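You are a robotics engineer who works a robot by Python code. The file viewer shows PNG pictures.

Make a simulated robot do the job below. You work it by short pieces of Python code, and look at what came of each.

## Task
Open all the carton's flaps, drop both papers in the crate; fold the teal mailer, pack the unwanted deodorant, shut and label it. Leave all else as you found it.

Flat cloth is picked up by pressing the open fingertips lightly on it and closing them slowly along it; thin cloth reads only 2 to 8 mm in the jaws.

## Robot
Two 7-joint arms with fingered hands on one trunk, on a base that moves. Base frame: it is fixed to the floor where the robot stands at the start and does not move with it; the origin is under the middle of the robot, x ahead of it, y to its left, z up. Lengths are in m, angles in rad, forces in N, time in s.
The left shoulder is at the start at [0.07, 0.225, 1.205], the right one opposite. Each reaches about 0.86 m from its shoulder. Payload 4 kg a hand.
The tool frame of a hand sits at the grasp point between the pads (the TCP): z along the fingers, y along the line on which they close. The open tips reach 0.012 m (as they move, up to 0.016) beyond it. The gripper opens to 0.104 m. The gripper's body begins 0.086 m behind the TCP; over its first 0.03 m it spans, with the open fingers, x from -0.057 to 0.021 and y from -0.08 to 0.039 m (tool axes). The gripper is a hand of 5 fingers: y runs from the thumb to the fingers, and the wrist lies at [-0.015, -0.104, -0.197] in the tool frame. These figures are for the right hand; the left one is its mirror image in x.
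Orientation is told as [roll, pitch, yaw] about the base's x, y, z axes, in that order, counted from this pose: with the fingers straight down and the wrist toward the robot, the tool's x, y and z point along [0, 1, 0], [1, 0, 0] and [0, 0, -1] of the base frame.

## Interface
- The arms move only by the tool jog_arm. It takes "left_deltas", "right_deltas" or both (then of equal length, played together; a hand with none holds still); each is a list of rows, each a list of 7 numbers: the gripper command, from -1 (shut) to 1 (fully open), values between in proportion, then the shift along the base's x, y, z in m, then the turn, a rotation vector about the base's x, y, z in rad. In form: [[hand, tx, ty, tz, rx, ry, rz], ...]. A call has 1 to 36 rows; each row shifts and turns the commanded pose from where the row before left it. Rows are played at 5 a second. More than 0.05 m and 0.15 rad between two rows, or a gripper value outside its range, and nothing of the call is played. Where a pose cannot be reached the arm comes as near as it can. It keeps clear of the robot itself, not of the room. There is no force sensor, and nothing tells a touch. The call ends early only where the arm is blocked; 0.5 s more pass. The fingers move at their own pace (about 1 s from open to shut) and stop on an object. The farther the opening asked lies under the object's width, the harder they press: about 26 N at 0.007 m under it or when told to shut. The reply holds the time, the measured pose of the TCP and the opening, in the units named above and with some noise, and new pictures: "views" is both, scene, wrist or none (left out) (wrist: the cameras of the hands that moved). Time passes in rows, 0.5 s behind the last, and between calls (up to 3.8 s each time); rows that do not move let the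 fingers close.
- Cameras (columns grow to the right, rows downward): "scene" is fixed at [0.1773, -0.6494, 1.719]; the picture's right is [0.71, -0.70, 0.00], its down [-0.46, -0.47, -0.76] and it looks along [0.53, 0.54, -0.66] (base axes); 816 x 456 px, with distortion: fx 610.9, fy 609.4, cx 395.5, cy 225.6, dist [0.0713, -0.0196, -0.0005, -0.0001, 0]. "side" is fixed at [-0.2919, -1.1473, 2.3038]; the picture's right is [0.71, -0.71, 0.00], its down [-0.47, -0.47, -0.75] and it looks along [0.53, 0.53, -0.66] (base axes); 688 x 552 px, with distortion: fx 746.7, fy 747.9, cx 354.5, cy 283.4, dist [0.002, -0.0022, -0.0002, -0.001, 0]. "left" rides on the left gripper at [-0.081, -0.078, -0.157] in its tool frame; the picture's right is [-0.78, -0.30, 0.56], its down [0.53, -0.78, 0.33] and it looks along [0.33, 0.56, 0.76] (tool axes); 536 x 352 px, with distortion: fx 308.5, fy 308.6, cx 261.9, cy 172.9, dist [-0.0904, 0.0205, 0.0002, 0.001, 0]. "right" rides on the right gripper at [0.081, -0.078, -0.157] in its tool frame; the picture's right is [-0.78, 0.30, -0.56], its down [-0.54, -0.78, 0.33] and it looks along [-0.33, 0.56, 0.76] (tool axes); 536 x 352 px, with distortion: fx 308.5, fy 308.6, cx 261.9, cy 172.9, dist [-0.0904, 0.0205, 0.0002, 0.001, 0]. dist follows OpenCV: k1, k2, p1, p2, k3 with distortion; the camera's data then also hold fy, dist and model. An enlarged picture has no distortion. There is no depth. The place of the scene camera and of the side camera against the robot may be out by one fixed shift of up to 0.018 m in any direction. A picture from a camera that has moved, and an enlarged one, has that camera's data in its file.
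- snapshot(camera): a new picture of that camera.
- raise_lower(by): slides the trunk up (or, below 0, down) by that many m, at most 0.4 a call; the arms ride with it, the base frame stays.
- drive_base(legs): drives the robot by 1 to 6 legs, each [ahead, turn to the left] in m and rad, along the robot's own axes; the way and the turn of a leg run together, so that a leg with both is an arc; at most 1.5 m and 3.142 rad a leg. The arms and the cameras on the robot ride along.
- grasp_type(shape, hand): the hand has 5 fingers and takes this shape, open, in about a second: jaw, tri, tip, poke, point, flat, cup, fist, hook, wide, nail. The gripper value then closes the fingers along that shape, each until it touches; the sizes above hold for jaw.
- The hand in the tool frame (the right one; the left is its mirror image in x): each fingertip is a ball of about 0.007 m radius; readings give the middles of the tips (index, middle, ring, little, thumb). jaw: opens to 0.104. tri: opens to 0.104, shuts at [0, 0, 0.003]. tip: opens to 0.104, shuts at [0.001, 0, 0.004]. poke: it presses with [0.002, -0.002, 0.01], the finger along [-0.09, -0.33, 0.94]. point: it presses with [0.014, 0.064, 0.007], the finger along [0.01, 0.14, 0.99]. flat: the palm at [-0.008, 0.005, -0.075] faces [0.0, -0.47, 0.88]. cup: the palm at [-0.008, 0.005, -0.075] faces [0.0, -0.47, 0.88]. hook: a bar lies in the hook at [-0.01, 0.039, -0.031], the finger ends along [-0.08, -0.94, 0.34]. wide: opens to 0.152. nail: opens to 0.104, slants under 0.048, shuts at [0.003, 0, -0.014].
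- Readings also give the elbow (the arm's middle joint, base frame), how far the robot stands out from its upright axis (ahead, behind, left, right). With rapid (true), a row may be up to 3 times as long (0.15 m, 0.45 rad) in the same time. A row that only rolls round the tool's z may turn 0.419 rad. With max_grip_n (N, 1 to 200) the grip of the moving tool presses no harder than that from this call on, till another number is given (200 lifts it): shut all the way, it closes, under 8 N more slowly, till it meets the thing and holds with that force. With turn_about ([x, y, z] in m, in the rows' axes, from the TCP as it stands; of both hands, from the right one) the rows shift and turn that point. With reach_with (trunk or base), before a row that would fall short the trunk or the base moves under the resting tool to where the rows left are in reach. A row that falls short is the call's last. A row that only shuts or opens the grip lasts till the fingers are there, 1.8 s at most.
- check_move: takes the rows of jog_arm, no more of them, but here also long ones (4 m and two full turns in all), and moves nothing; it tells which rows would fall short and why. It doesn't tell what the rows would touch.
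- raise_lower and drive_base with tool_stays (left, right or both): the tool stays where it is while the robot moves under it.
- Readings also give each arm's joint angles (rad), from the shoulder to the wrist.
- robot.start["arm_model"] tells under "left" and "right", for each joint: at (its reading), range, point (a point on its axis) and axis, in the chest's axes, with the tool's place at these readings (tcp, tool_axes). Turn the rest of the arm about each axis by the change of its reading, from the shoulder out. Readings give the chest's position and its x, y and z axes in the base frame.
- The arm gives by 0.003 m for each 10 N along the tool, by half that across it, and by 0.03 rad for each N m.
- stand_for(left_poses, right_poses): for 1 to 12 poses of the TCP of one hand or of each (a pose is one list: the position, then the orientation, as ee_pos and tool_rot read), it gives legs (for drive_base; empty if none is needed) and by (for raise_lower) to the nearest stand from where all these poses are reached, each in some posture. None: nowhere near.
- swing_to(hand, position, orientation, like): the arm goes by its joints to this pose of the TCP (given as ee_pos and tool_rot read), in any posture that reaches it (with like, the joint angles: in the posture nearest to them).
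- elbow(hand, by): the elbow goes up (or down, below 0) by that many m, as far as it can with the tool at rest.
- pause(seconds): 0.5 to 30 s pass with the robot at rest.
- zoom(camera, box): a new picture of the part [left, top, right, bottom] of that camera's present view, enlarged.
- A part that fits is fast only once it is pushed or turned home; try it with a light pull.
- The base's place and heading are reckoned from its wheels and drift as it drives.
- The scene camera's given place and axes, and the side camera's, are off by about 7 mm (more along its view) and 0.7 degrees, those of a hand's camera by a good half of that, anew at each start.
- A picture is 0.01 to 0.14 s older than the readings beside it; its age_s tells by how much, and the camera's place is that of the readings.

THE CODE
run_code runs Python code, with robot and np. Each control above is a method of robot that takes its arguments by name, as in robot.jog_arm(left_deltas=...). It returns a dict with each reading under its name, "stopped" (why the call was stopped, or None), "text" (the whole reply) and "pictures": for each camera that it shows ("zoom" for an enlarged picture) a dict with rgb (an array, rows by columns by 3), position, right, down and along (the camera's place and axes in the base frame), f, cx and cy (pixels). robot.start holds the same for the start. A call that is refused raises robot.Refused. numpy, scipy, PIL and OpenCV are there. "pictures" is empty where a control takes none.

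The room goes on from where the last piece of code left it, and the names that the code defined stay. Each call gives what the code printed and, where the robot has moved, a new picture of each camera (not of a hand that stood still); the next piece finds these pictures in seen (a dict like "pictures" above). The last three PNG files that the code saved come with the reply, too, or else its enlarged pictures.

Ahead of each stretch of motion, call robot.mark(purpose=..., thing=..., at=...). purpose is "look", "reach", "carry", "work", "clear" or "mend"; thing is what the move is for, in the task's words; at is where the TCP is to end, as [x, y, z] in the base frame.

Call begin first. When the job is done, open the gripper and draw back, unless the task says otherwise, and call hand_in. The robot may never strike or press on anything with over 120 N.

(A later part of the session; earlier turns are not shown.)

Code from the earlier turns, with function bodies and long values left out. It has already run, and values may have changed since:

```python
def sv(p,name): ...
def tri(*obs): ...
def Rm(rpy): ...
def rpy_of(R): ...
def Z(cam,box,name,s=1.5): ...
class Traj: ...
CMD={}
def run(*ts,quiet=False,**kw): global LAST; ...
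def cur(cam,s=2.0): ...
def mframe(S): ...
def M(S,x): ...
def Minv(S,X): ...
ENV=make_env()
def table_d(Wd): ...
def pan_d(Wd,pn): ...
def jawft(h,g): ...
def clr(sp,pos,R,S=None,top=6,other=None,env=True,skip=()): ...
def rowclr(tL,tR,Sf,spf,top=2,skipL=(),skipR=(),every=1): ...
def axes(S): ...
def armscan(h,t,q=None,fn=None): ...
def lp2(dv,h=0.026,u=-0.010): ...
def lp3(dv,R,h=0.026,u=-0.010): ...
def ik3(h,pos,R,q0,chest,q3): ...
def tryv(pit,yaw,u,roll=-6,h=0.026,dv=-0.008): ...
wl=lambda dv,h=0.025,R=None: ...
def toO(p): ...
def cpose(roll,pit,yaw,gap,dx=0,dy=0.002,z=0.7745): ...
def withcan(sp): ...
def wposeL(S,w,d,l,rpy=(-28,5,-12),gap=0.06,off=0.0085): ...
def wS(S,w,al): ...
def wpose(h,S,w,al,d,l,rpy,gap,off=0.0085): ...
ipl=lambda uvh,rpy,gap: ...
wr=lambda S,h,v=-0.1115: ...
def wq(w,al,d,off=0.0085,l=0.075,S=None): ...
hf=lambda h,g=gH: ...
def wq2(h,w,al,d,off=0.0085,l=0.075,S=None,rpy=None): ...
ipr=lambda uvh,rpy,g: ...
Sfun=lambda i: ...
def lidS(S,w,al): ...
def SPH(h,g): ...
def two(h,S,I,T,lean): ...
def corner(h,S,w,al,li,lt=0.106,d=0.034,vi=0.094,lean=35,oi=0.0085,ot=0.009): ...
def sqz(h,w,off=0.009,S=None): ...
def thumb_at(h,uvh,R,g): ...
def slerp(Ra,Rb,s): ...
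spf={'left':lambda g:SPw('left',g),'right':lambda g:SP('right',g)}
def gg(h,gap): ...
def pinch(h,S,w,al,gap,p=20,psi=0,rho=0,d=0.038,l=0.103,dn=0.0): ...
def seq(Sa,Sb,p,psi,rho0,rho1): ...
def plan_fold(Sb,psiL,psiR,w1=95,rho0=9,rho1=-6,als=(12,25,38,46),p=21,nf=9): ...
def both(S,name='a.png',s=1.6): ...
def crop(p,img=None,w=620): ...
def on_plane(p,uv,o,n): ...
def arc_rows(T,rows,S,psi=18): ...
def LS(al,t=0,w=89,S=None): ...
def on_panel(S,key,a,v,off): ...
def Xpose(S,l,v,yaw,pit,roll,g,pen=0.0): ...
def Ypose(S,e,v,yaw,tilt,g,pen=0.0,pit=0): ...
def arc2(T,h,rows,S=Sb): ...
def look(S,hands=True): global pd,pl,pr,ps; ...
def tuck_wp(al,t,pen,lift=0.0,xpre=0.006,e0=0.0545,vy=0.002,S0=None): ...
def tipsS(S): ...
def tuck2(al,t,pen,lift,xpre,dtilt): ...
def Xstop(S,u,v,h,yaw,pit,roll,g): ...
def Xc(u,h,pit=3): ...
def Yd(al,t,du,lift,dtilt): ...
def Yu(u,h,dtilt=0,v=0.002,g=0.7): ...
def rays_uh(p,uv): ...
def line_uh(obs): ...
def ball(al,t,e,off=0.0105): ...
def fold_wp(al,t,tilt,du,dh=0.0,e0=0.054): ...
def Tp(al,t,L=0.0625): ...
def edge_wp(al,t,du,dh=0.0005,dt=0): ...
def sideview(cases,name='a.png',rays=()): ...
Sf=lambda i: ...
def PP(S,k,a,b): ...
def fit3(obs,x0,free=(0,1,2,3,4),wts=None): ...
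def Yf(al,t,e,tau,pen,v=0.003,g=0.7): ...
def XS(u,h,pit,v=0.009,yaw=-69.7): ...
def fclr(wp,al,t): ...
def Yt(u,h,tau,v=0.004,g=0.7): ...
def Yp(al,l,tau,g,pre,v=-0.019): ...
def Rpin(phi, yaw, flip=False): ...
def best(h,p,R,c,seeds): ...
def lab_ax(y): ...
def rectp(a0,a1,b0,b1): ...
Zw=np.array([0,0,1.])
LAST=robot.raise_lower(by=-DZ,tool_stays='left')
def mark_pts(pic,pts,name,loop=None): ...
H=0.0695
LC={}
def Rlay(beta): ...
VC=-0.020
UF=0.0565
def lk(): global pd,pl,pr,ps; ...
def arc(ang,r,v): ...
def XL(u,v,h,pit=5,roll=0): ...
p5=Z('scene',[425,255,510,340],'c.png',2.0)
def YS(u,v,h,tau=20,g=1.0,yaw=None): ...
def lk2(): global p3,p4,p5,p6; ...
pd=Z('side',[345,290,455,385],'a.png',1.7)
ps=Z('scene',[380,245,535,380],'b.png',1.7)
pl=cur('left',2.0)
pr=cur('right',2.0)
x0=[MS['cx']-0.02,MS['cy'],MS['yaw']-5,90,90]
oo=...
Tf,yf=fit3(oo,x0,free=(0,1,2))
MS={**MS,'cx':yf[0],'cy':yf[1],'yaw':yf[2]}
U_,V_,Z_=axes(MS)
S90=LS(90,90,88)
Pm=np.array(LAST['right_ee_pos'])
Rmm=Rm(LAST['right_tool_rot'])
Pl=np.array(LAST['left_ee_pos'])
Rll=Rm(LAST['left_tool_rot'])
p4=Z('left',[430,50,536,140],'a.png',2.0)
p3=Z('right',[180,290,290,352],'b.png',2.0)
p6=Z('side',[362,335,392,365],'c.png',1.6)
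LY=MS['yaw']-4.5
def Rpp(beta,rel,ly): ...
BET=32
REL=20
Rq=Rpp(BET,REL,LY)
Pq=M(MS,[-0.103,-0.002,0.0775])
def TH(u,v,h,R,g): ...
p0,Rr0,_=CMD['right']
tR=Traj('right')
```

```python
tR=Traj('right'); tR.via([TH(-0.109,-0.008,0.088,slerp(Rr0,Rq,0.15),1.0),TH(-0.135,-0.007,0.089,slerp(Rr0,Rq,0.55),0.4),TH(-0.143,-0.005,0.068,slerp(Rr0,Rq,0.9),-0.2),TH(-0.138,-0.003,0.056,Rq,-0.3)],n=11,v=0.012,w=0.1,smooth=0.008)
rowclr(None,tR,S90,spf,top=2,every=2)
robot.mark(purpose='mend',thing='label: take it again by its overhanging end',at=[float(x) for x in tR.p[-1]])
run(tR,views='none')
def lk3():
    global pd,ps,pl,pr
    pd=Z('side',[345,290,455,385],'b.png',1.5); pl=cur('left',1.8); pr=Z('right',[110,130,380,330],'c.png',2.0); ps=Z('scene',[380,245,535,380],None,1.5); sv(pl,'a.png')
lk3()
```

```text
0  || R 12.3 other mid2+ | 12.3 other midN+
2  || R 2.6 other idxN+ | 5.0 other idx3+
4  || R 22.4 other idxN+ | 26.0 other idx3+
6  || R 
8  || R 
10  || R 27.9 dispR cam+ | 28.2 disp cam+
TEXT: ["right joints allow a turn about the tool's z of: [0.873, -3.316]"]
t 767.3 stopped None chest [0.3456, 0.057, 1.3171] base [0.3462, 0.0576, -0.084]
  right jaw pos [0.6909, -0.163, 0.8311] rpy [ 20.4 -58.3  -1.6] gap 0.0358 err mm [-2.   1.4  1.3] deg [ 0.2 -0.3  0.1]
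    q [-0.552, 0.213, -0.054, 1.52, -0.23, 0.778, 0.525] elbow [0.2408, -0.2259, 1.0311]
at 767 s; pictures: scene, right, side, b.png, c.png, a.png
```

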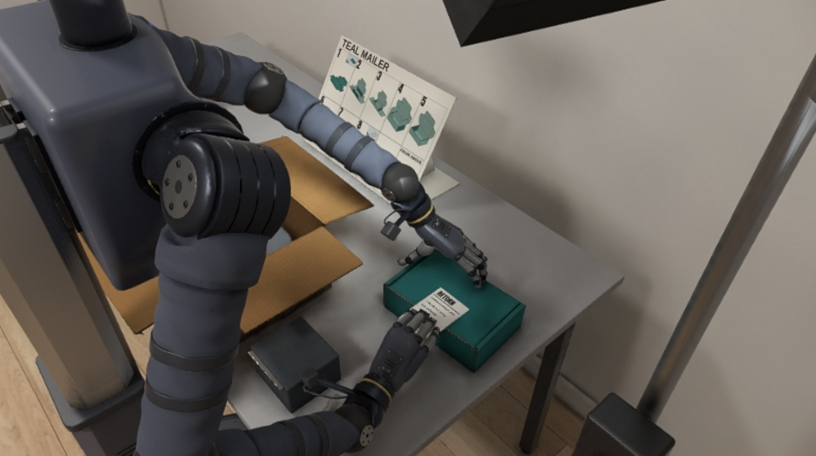

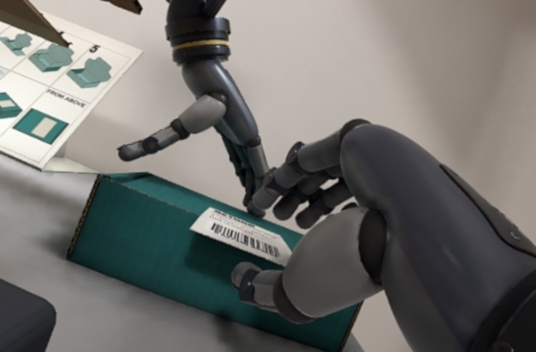

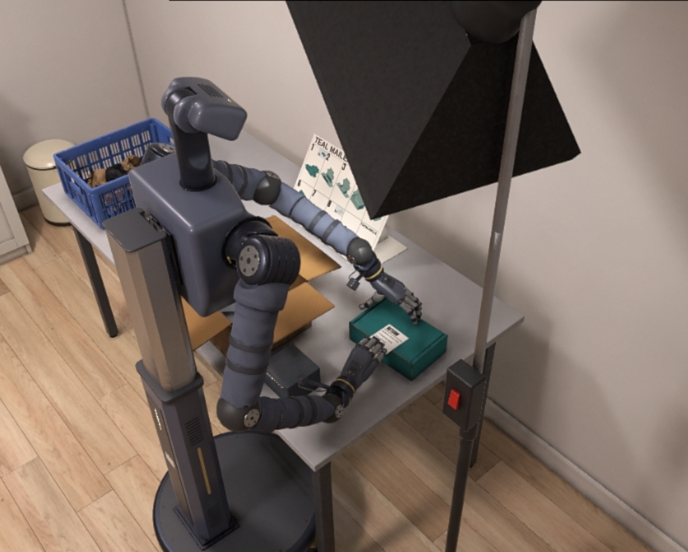

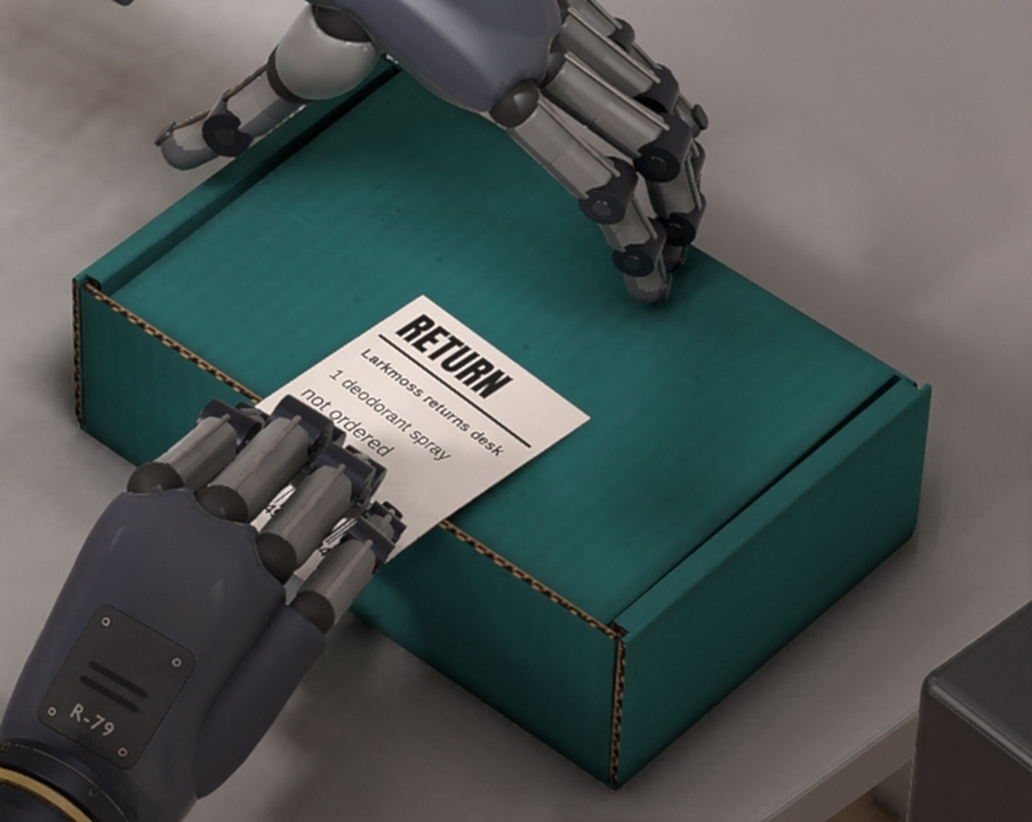

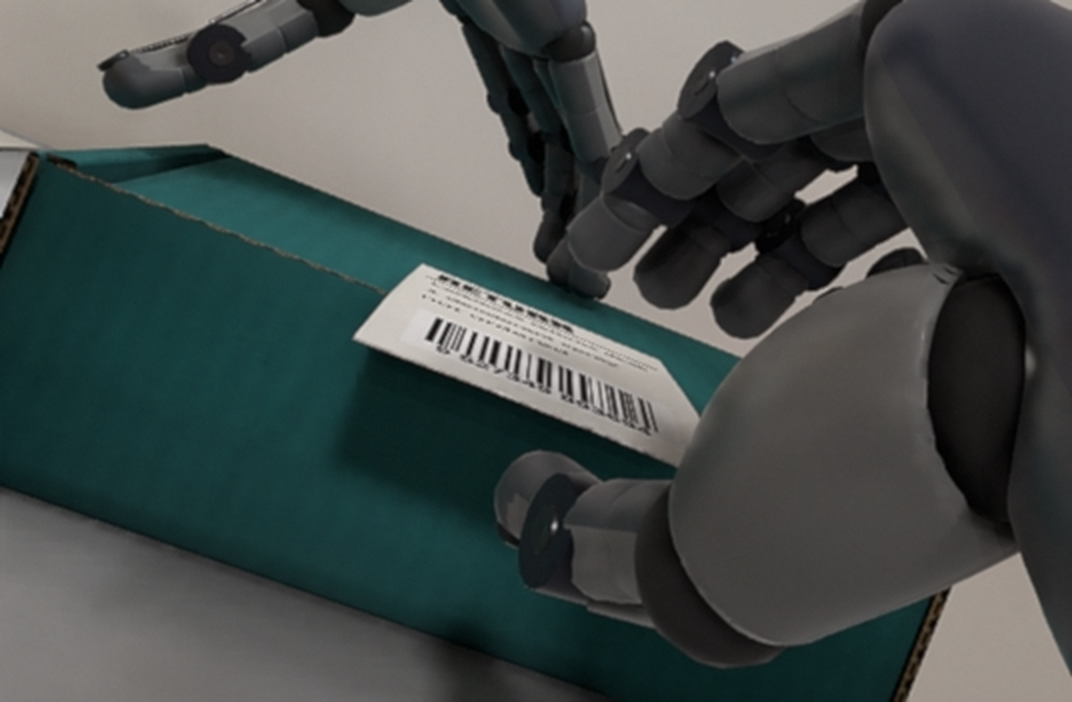

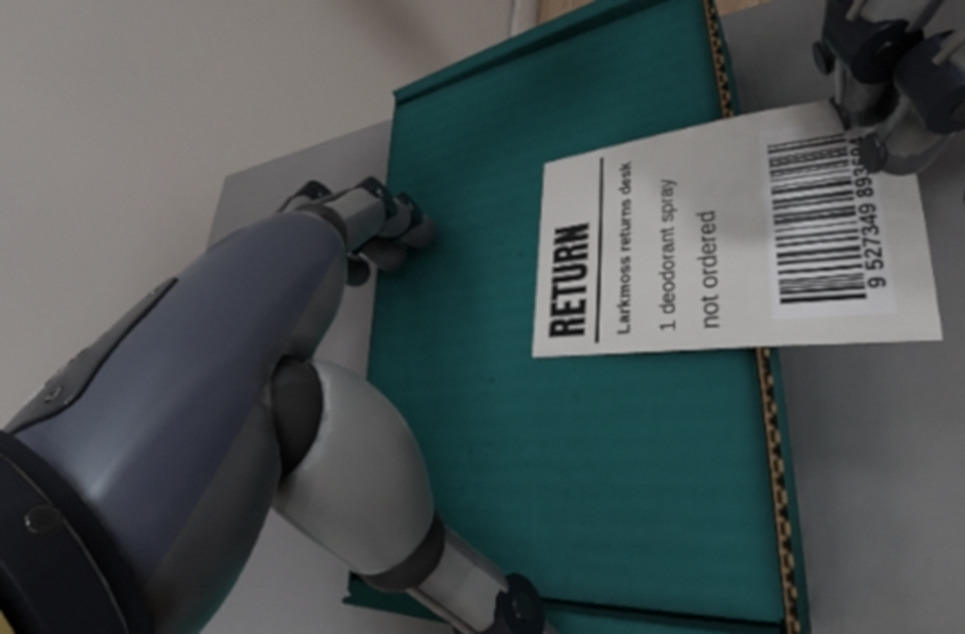

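```python
for nm,o in (('nL',((pl,(942,339)),(pr,(353,339)))),('fL',((pl,(532,358)),(pr,(421,263)),(pd,(422,295)))),('fR',((pl,(545,163)),(pr,(660,358)),(pd,(590,418))))):
    X,e=tri(*o); LC[nm]=X; print(nm,'uvh',np.round(Minv(MS,X),4),e)
print('near edge',line_uh([(pl,(928,240)),(pr,(560,418))]))
Pm=np.array(LAST['right_ee_pos']); Rmm=Rm(LAST['right_tool_rot']); print([np.round(Minv(MS,Pm+Rmm@np.array(f)),4).tolist() for f in LAST['right_fingertips']])
```

```text
nL uvh [-0.1156  0.0361  0.0633] [0.0005, 0.0005]
fL uvh [-0.0011  0.0294  0.0662] [0.0009, 0.0008, 0.001]
fR uvh [-0.0072 -0.0469  0.0671] [0.0009, 0.0011, 0.001]
near edge (array([-0.1126,  0.0625]), array([-0., -0.]))
[[-0.1111, 0.002, 0.0995], [-0.1083, -0.0136, 0.097], [-0.1065, -0.0318, 0.0962], [-0.1116, -0.0482, 0.1021], [-0.1368, -0.0021, 0.0574]]
at 767 s; pictures: none, as the robot has not moved
```

```python
offP=np.array([0.002,-0.001,-0.0015])
def TC(u,v,h,R,g): return (M(MS,[u,v,h])+offP,R,g)
tR=Traj('right'); tR.via([TC(-0.116,-0.005,0.0715,Rq,-0.3),TC(-0.100,-0.005,0.071,Rq,-0.3)],n=4,v=0.008,smooth=0.004); tR.hold(1)
tR.add(*TC(-0.100,-0.005,0.075,Rq,-0.5)); tR.add(*TC(-0.100,-0.005,0.078,Rq,-0.7)); tR.hold(1); tR.add(*TC(-0.100,-0.005,0.078,Rq,-1))
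rowclr(None,tR,S90,spf,top=2,every=2)
robot.mark(purpose='mend',thing='label: pinch its overhanging end',at=[float(x) for x in tR.p[-1]])
run(tR,views='none',max_grip_n=3)
print(LAST['right_fingertips'])
pd=Z('side',[355,305,425,365],'b.png',1.4); pl=Z('left',[270,0,536,220],'a.png',2.0); pr=Z('right',[150,170,330,310],'c.png',2.0)
```

```text
0  || R 19.5 disp cam+ | 19.6 dispR cam+
2  || R 13.3 disp cam+ | 13.7 dispR cam+
4  || R 11.1 F ring3- | 11.4 F mid3-
6  || R 11.5 F ring3- | 11.8 F mid3-
8  || R 11.0 F ringN- | 11.3 F ring3-
TEXT: ["right joints allow a turn about the tool's z of: [0.873, -3.316]"]
t 770.5 stopped None chest [0.3458, 0.0571, 1.3171] base [0.3462, 0.0576, -0.084]
  right jaw pos [0.7183, -0.1625, 0.8302] rpy [ 20.2 -58.2  -1.4] gap 0.0 err mm [-0.9  1.7  2.4] deg [ 0.1 -0.2  0.2]
    q [-0.483, 0.215, -0.07, 1.489, -0.232, 0.742, 0.536] elbow [0.2599, -0.2296, 1.0213]
[[0.0061, 0.0027, 0.004], [-0.0115, 0.0052, 0.0043], [-0.0284, 0.0008, -0.0007], [-0.0414, 0.0035, -0.0119], [-0.0001, -0.0089, 0.0025]]
at 770 s; pictures: scene, right, side, b.png, a.png, c.png
```

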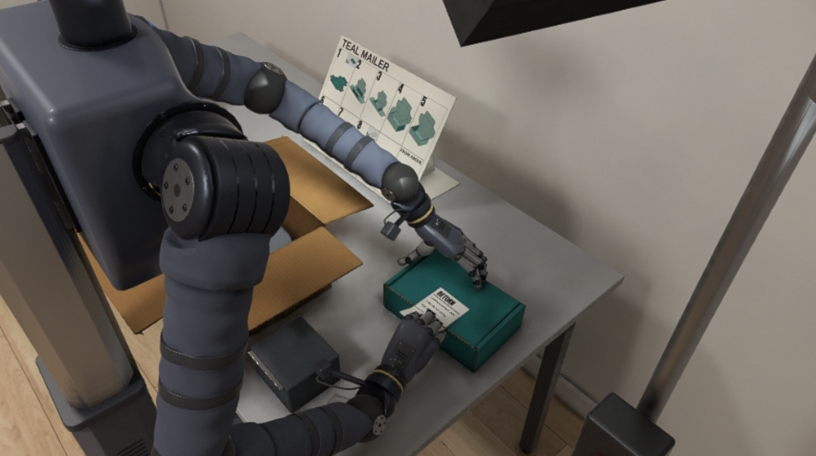

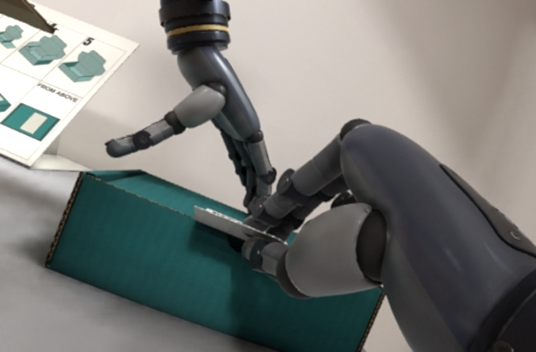

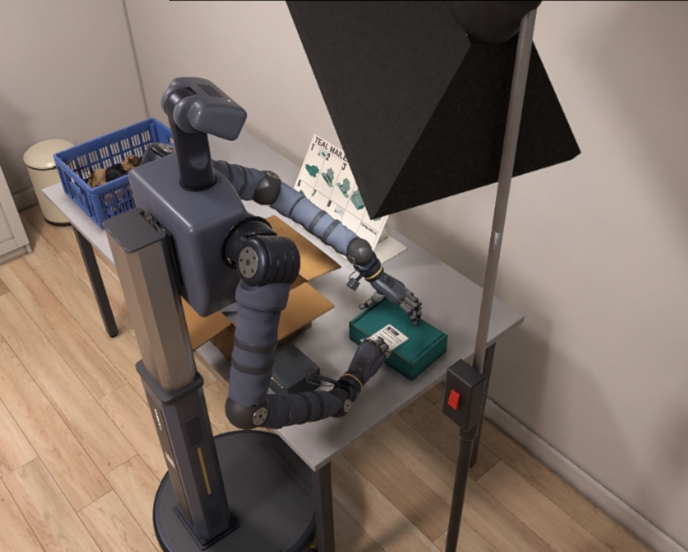

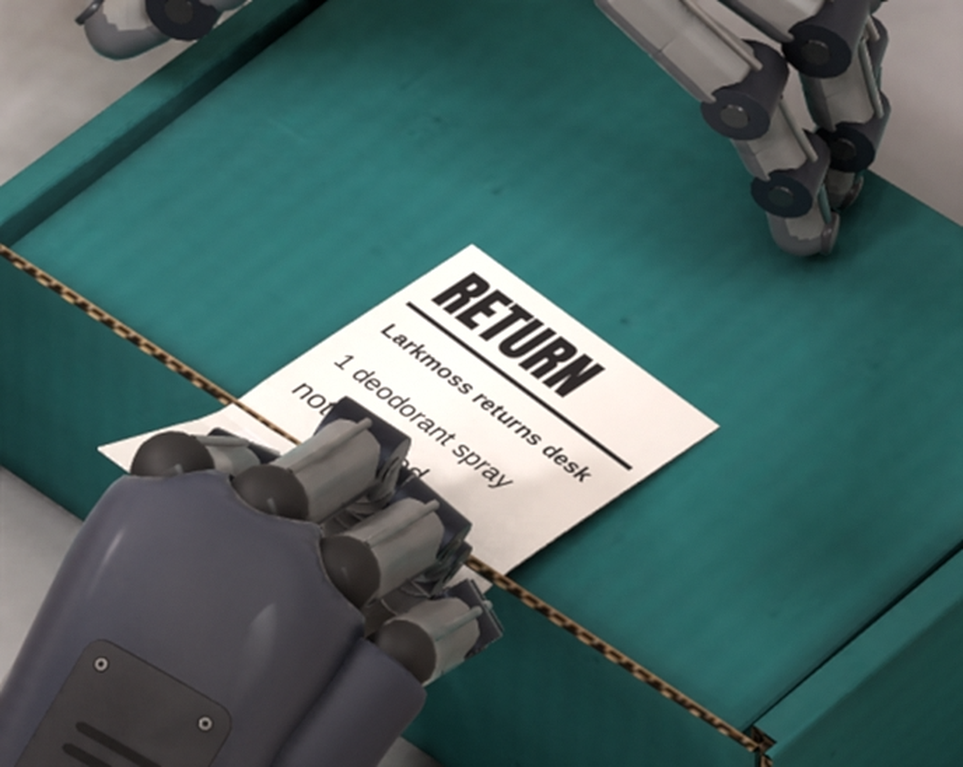

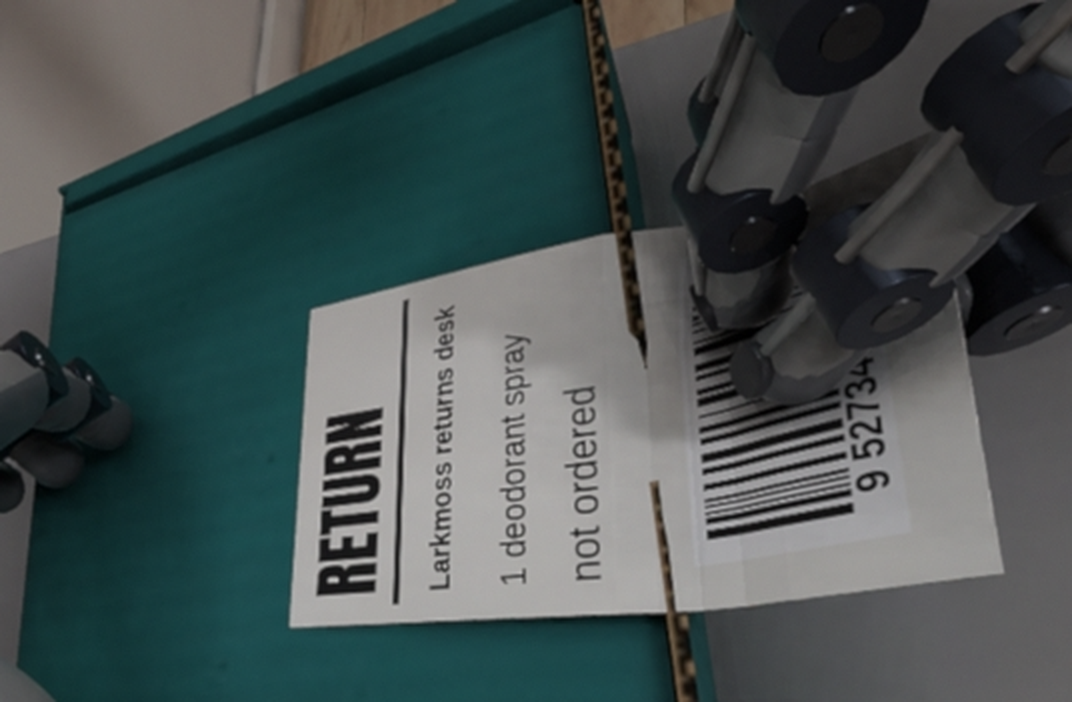

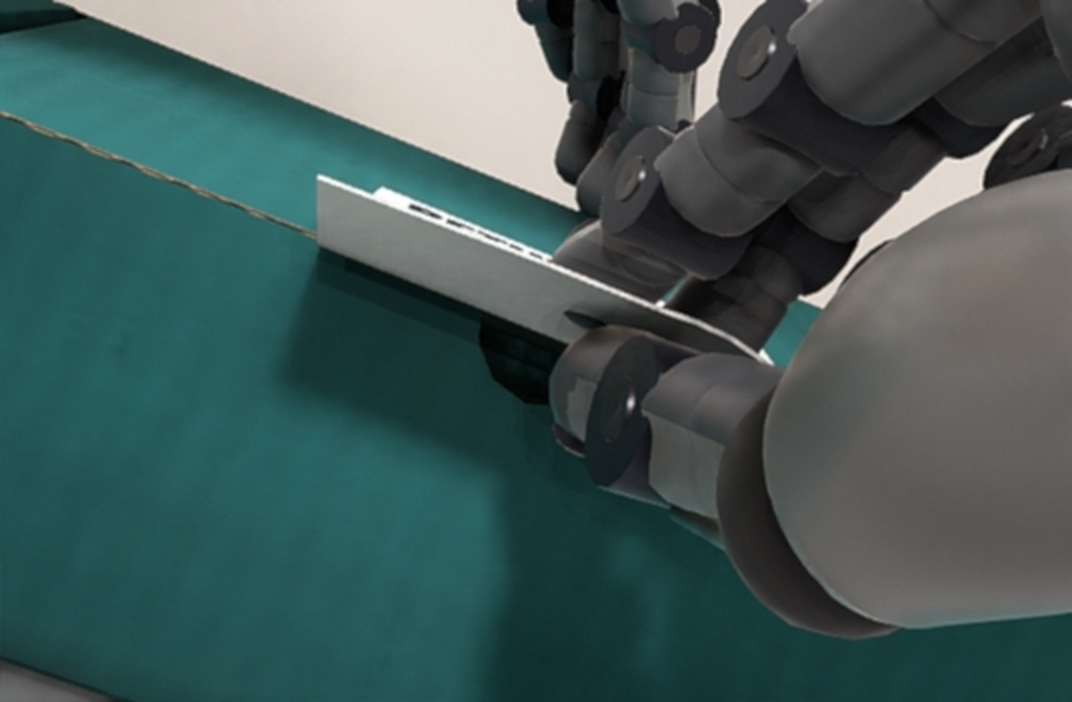

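```python
tR=Traj('right'); tR.via([TC(-0.097,-0.005,0.095,Rq,-1),TC(-0.091,-0.0055,0.111,Rq,-1),TC(-0.082,-0.006,0.126,Rq,-1),TC(-0.078,-0.006,0.136,Rq,-1)],n=10,v=0.006,smooth=0.004)
robot.mark(purpose='mend',thing='label: peel it off the lid',at=[float(x) for x in tR.p[-1]])
run(tR,views='none')
print(LAST['right_fingertips'])
pd=Z('side',[345,290,445,375],'b.png',1.4); pl=cur('left',1.8); sv(pl,'a.png'); pr=Z('right',[120,170,340,330],'c.png',2.0)
```

```text
TEXT: ["right joints allow a turn about the tool's z of: [0.698, -3.491]"]
t 773.7 stopped None chest [0.3453, 0.0576, 1.3171] base [0.3462, 0.0576, -0.084]
  right jaw pos [0.7404, -0.1621, 0.8866] rpy [ 20.2 -58.1  -1.5] gap 0.0 err mm [-0.8  1.9  0.8] deg [ 0.1 -0.1  0.1]
    q [-0.511, 0.265, -0.075, 1.716, -0.225, 0.548, 0.586] elbow [0.2474, -0.242, 1.0275]
[[0.0061, 0.0027, 0.004], [-0.0103, 0.0054, 0.0041], [-0.0275, 0.0001, -0.0001], [-0.0422, 0.0016, -0.0123], [-0.0003, -0.008, 0.0025]]
at 774 s; pictures: scene, right, side, b.png, a.png, c.png
```

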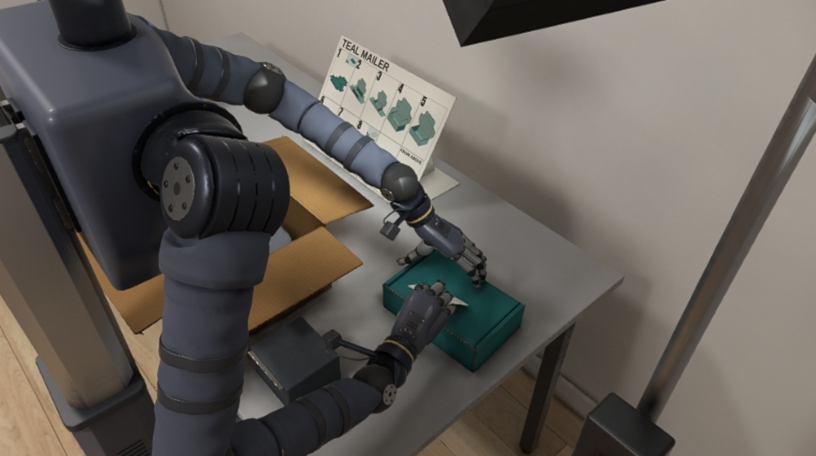

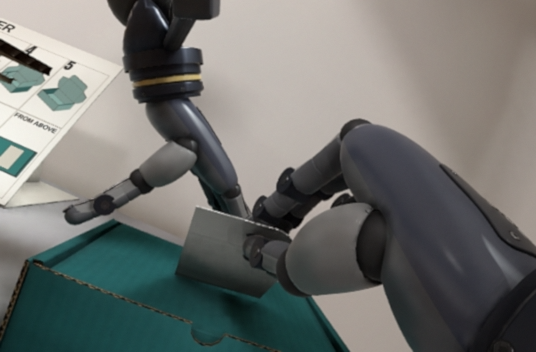

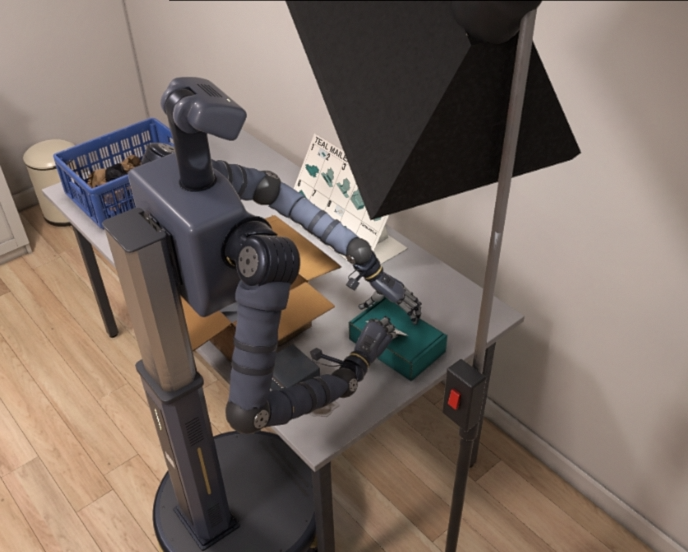

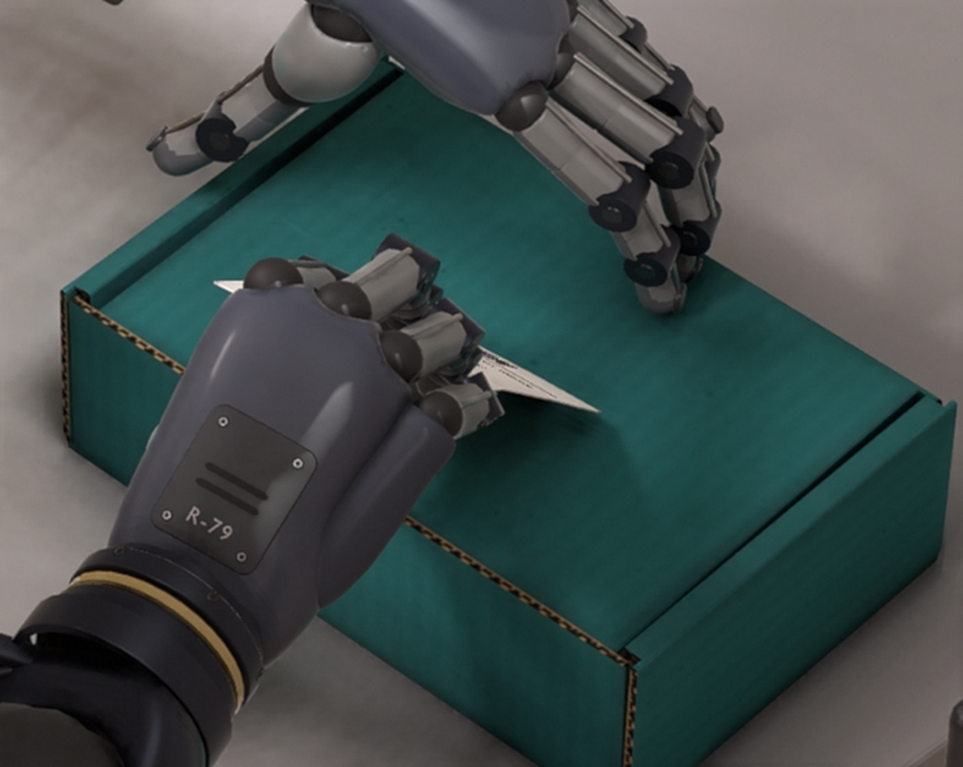

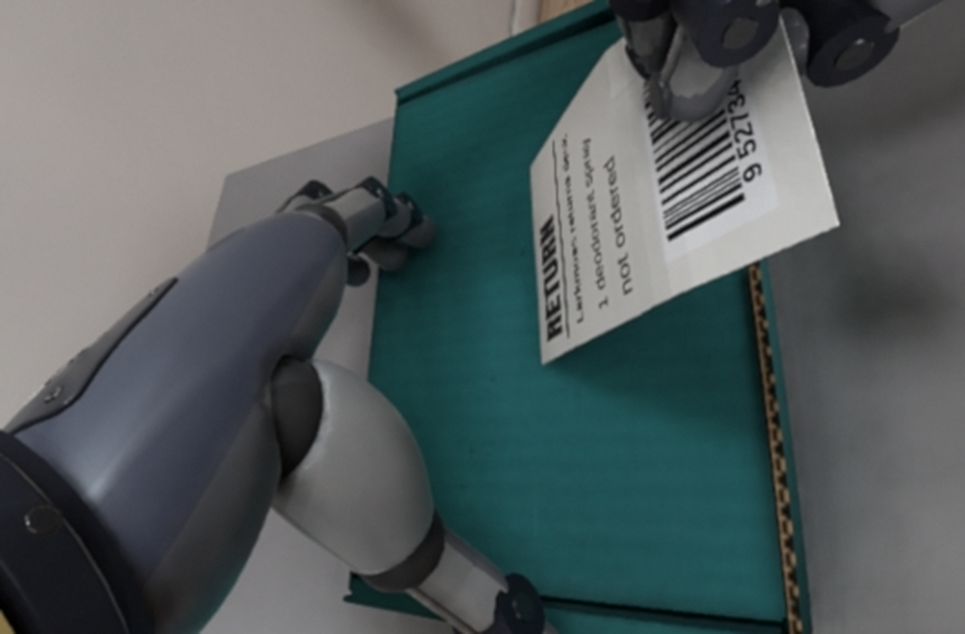

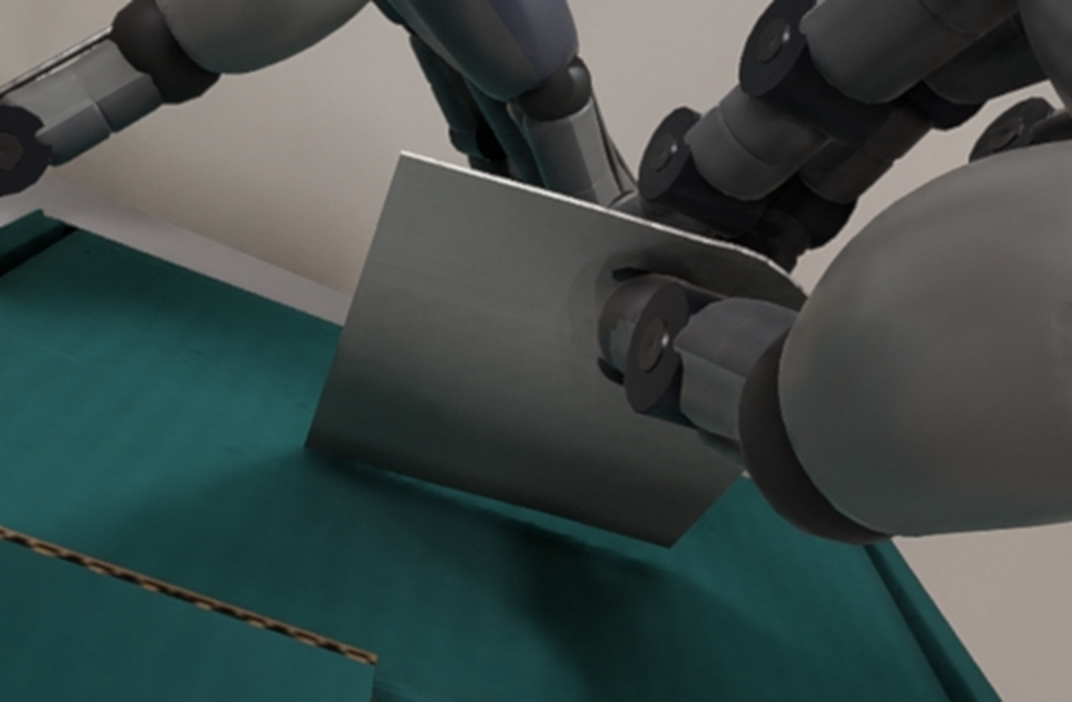

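```python
Pm=np.array(LAST['right_ee_pos']); Rmm=Rm(LAST['right_tool_rot'])
for nm,o in (('nL',((pl,(840,224)),(pr,(402,152)),(pd,(214,283)))),('fL',((pl,(543,364)),(pr,(305,445)))),('fR',((pl,(531,167)),(pr,(671,548)),(pd,(599,411))))):
    X,e=tri(*o); LC[nm]=X; print(nm,'uvh',np.round(Minv(MS,X),4),'tool',np.round(Rmm.T@(X-Pm),4),e)
print('tcp',np.round(Minv(MS,Pm),4))
LT={k:Rmm.T@(LC[k]-Pm) for k in('nL','fL','fR')}
aT=(LT['fL']-LT['nL']); print(np.linalg.norm(aT)); aT/=np.linalg.norm(aT); bT=LT['fL']-LT['fR']; print(np.linalg.norm(bT),np.degrees(np.arcsin(bT@aT/np.linalg.norm(bT)))); bT-=aT*(bT@aT); bT/=np.linalg.norm(bT); FT=np.column_stack([aT,bT,np.cross(aT,bT)])
fM=(LT['fL']+LT['fR'])/2; print('far mid',np.round(FT.T@fM,4),'nL',np.round(FT.T@LT['nL'],4))
for k,f in zip(('idx','mid','ring','lit','th'),LAST['right_fingertips']): print(k,np.round(FT.T@(np.array(f)-LT['nL']),4))
print('a now',np.round(mframe(MS)[1].T@Rmm@aT,3),'b now',np.round(mframe(MS)[1].T@Rmm@bT,3))
for beta in (42,36,32,28):
    R=Rlay(beta); vT=VC-(FT.T@fM)[1]; Pend=M(MS,[UF-(FT.T@fM)[0]+0.003,vT,0.068+0.02])
    print(beta,np.round(np.degrees(rpy_of(R)),1),'wrist',np.round(Pend+R@[-0.015,-0.104,-0.197],3),clr(spf['right'](-1),Pend,R,S90,top=5),'|| open',clr(spf['right'](-0.4),Pend+R[:,1]*0.0156,R,S90,top=3))
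    print('    ',{k:round(float((pan_d(Pend+spf['right'](-1)[0]@R.T,ENV[k])[0]-spf['right'](-1)[1]).min()),3) for k in('disp',)},round(float((table_d(Pend+spf['right'](-1)[0]@R.T)-spf['right'](-1)[1]).min()),3))
```

```text
nL uvh [-0.0931  0.0357  0.1393] tool [ 0.0435 -0.0069 -0.0039] [0.0014, 0.0011, 0.0006]
fL uvh [-0.0051  0.0332  0.0656] tool [ 0.0086 -0.0231  0.1043] [0.0013, 0.0013]
fR uvh [-0.0041 -0.0418  0.0718] tool [-0.0624 -0.0141  0.081 ] [0.0014, 0.0016, 0.001]
tcp [-0.0768 -0.0052  0.1353]
0.11481178883056825
0.07526756054541708 1.2522448004991051
far mid [ 0.0981  0.0034 -0.0045] nL [-0.0159  0.041  -0.0045]
idx [ 0.0174 -0.0344  0.0082]
mid [ 0.0221 -0.0502  0.0098]
ring [ 0.0242 -0.0672  0.0027]
lit [ 0.0169 -0.0849  0.0011]
th [ 0.0195 -0.0397 -0.003 ]
a now [ 0.766 -0.022 -0.642] b now [-0.029  0.997 -0.069]
42 [ 26.7 -55.6  -8.7] wrist [ 0.568 -0.249  0.849] 0.6 lid thN- | 3.4 lid th3- | 6.0 lid th2- | 8.5 tuck th2+ | 9.6 F th2+ || open 0.6 lid thN- | 3.6 lid th3- | 7.1 lid th2-
     {'disp': 0.042} 0.055
36 [ 29.3 -61.4 -10.9] wrist [ 0.568 -0.249  0.827] 0.9 lid thN- | 3.3 lid th3- | 3.7 lid th2- | 5.9 tuck th2+ | 6.6 F th2+ || open 0.8 lid thN- | 3.4 lid th3- | 4.8 lid th2-
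     {'disp': 0.026} 0.033
32 [ 31.6 -65.3 -13. ] wrist [ 0.57  -0.249  0.812] 1.3 lid thN- | 2.2 lid th2- | 3.2 lid th3- | 3.9 tuck th2+ | 4.4 F th2+ || open 1.1 lid thN- | 3.2 lid th2- | 3.3 lid th3-
     {'disp': 0.018} 0.018
28 [ 34.7 -69.1 -15.9] wrist [ 0.572 -0.249  0.797] 0.7 lid th2- | 1.6 lid thN- | 1.9 tuck th2+ | 2.1 F th2+ | 2.9 table wrist+ || open 1.5 lid thN- | 1.7 lid th2- | 3.3 lid th3-
     {'disp': 0.015} 0.003
at 774 s; pictures: none, as the robot has not moved
```

```python
d_=FT.T@fM; vT=VC-d_[1]
def lay(beta,ang,r,dz=0):
    a=np.radians(ang); return (M(MS,[UF-r*np.cos(a),vT,0.0685+dz+r*np.sin(a)])+offP,Rlay(beta),-1)
p0,Rr0,_=CMD['right']
tR=Traj('right'); tR.add(p0+Zw*0.005,Rr0,-1)
tR.via([(p0+Zw*0.011+U_*0.02-V_*0.005,slerp(Rr0,Rlay(40),0.5),-1),lay(40,42.6,0.0982,0.008),lay(40,42.6,0.0982,0.0),lay(38,33,0.0978),lay(35.5,23,0.0972),lay(33,12.5,0.0962)],n=17,v=0.008,smooth=0.004)
tL=Traj('left'); tL.via([XL(0.046,-0.023,0.092),XL(0.060,-0.022,0.106)],n=4,v=0.01,smooth=0.008); tL.hold(len(tR)-4-5); tL.via([XL(0.024,-0.021,0.092)],n=5)
rowclr(tL,tR,S90,spf,top=2,every=3); print(np.round(Minv(MS,tR.p[-1]),4)); print(armscan('right',tR)[0][-1])
print([np.round(Minv(MS,p-offP+R@fM),3).tolist() for p,R in zip(tR.p,tR.R)][:11])
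robot.mark(purpose='mend',thing='label: lay it on the lid again',at=[float(x) for x in tR.p[-1]])
run(tL,tR,views='none')
TGT=[M(MS,[a,b,0.068]) for a,b in((-0.057,0.018),(-0.057,-0.058),(0.057,-0.058),(0.057,0.018))]
def lk2():
    global p3,p4,p5,p6
    p4=Z('left',[190,20,420,240],None,2.0); p5=Z('scene',[405,255,510,345],None,1.6); p6=Z('side',[365,298,435,355],None,1.4); p3=Z('right',[130,180,340,320],None,1.8)
    mark_pts(p4,[],'a.png',TGT); mark_pts(p5,[],'b.png',TGT); sv(p3,'c.png')
lk2(); print(LAST['right_fingertips'])
```

```text
0  L -6.4 lid mid3- | -4.7 lid idx3- || R 
3  L 25.5 B mid3- | 25.5 lid mid3- || R 
6  L 30.4 B mid3- | 30.4 lid mid3- || R 
9  L 30.4 B mid3- | 30.4 lid mid3- || R 
12  L 30.4 B mid3- | 30.4 lid mid3- || R 39.3 lid thN-
15  L 24.7 lid mid3- | 25.3 lid midN- || R 19.1 lid thN- | 21.4 lid th3-
18  L 16.1 lid mid3- | 16.7 lid midN- || R 1.0 lid thN- | 2.4 lid th2-
[-0.0355 -0.0245  0.0878]
271
[[-0.006, -0.005, 0.069], [-0.006, -0.005, 0.074], [-0.002, -0.006, 0.075], [0.005, -0.007, 0.078], [0.013, -0.009, 0.08], [0.02, -0.01, 0.08], [0.028, -0.012, 0.079], [0.035, -0.014, 0.078], [0.043, -0.016, 0.078], [0.05, -0.018, 0.077], [0.056, -0.02, 0.075]]
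TEXT: ["left joints allow a turn about the tool's z of: [1.222, -1.571]", "right joints allow a turn about the tool's z of: [1.047, -3.491]"]
t 778.4 stopped None chest [0.3464, 0.0578, 1.3175] base [0.3462, 0.0576, -0.084]
  left wide pos [0.8137, -0.0969, 0.8419] rpy [  0.3   4.6 -65.9] gap 0.1432 err mm [-1.1  0.2  0.1] deg [-0.3 -0.4  0. ]
    q [1.049, 0.124, -1.712, 1.318, 0.899, -0.724, 0.351] elbow [0.7211, 0.271, 1.1524]
  right jaw pos [0.7817, -0.1787, 0.8392] rpy [ 31.5 -64.3 -12.8] gap 0.0 err mm [-1.   0.5  0.1] deg [ 0.2 -0.   0. ]
    q [-0.284, 0.182, -0.052, 1.292, -0.204, 0.866, 0.576] elbow [0.3201, -0.2267, 0.9986]
[[0.0061, 0.0027, 0.004], [-0.0103, 0.0054, 0.0041], [-0.0275, 0.0001, -0.0001], [-0.0422, 0.0016, -0.0123], [-0.0003, -0.008, 0.0025]]
at 778 s; pictures: scene, right, left, side, a.png, b.png, c.png
```

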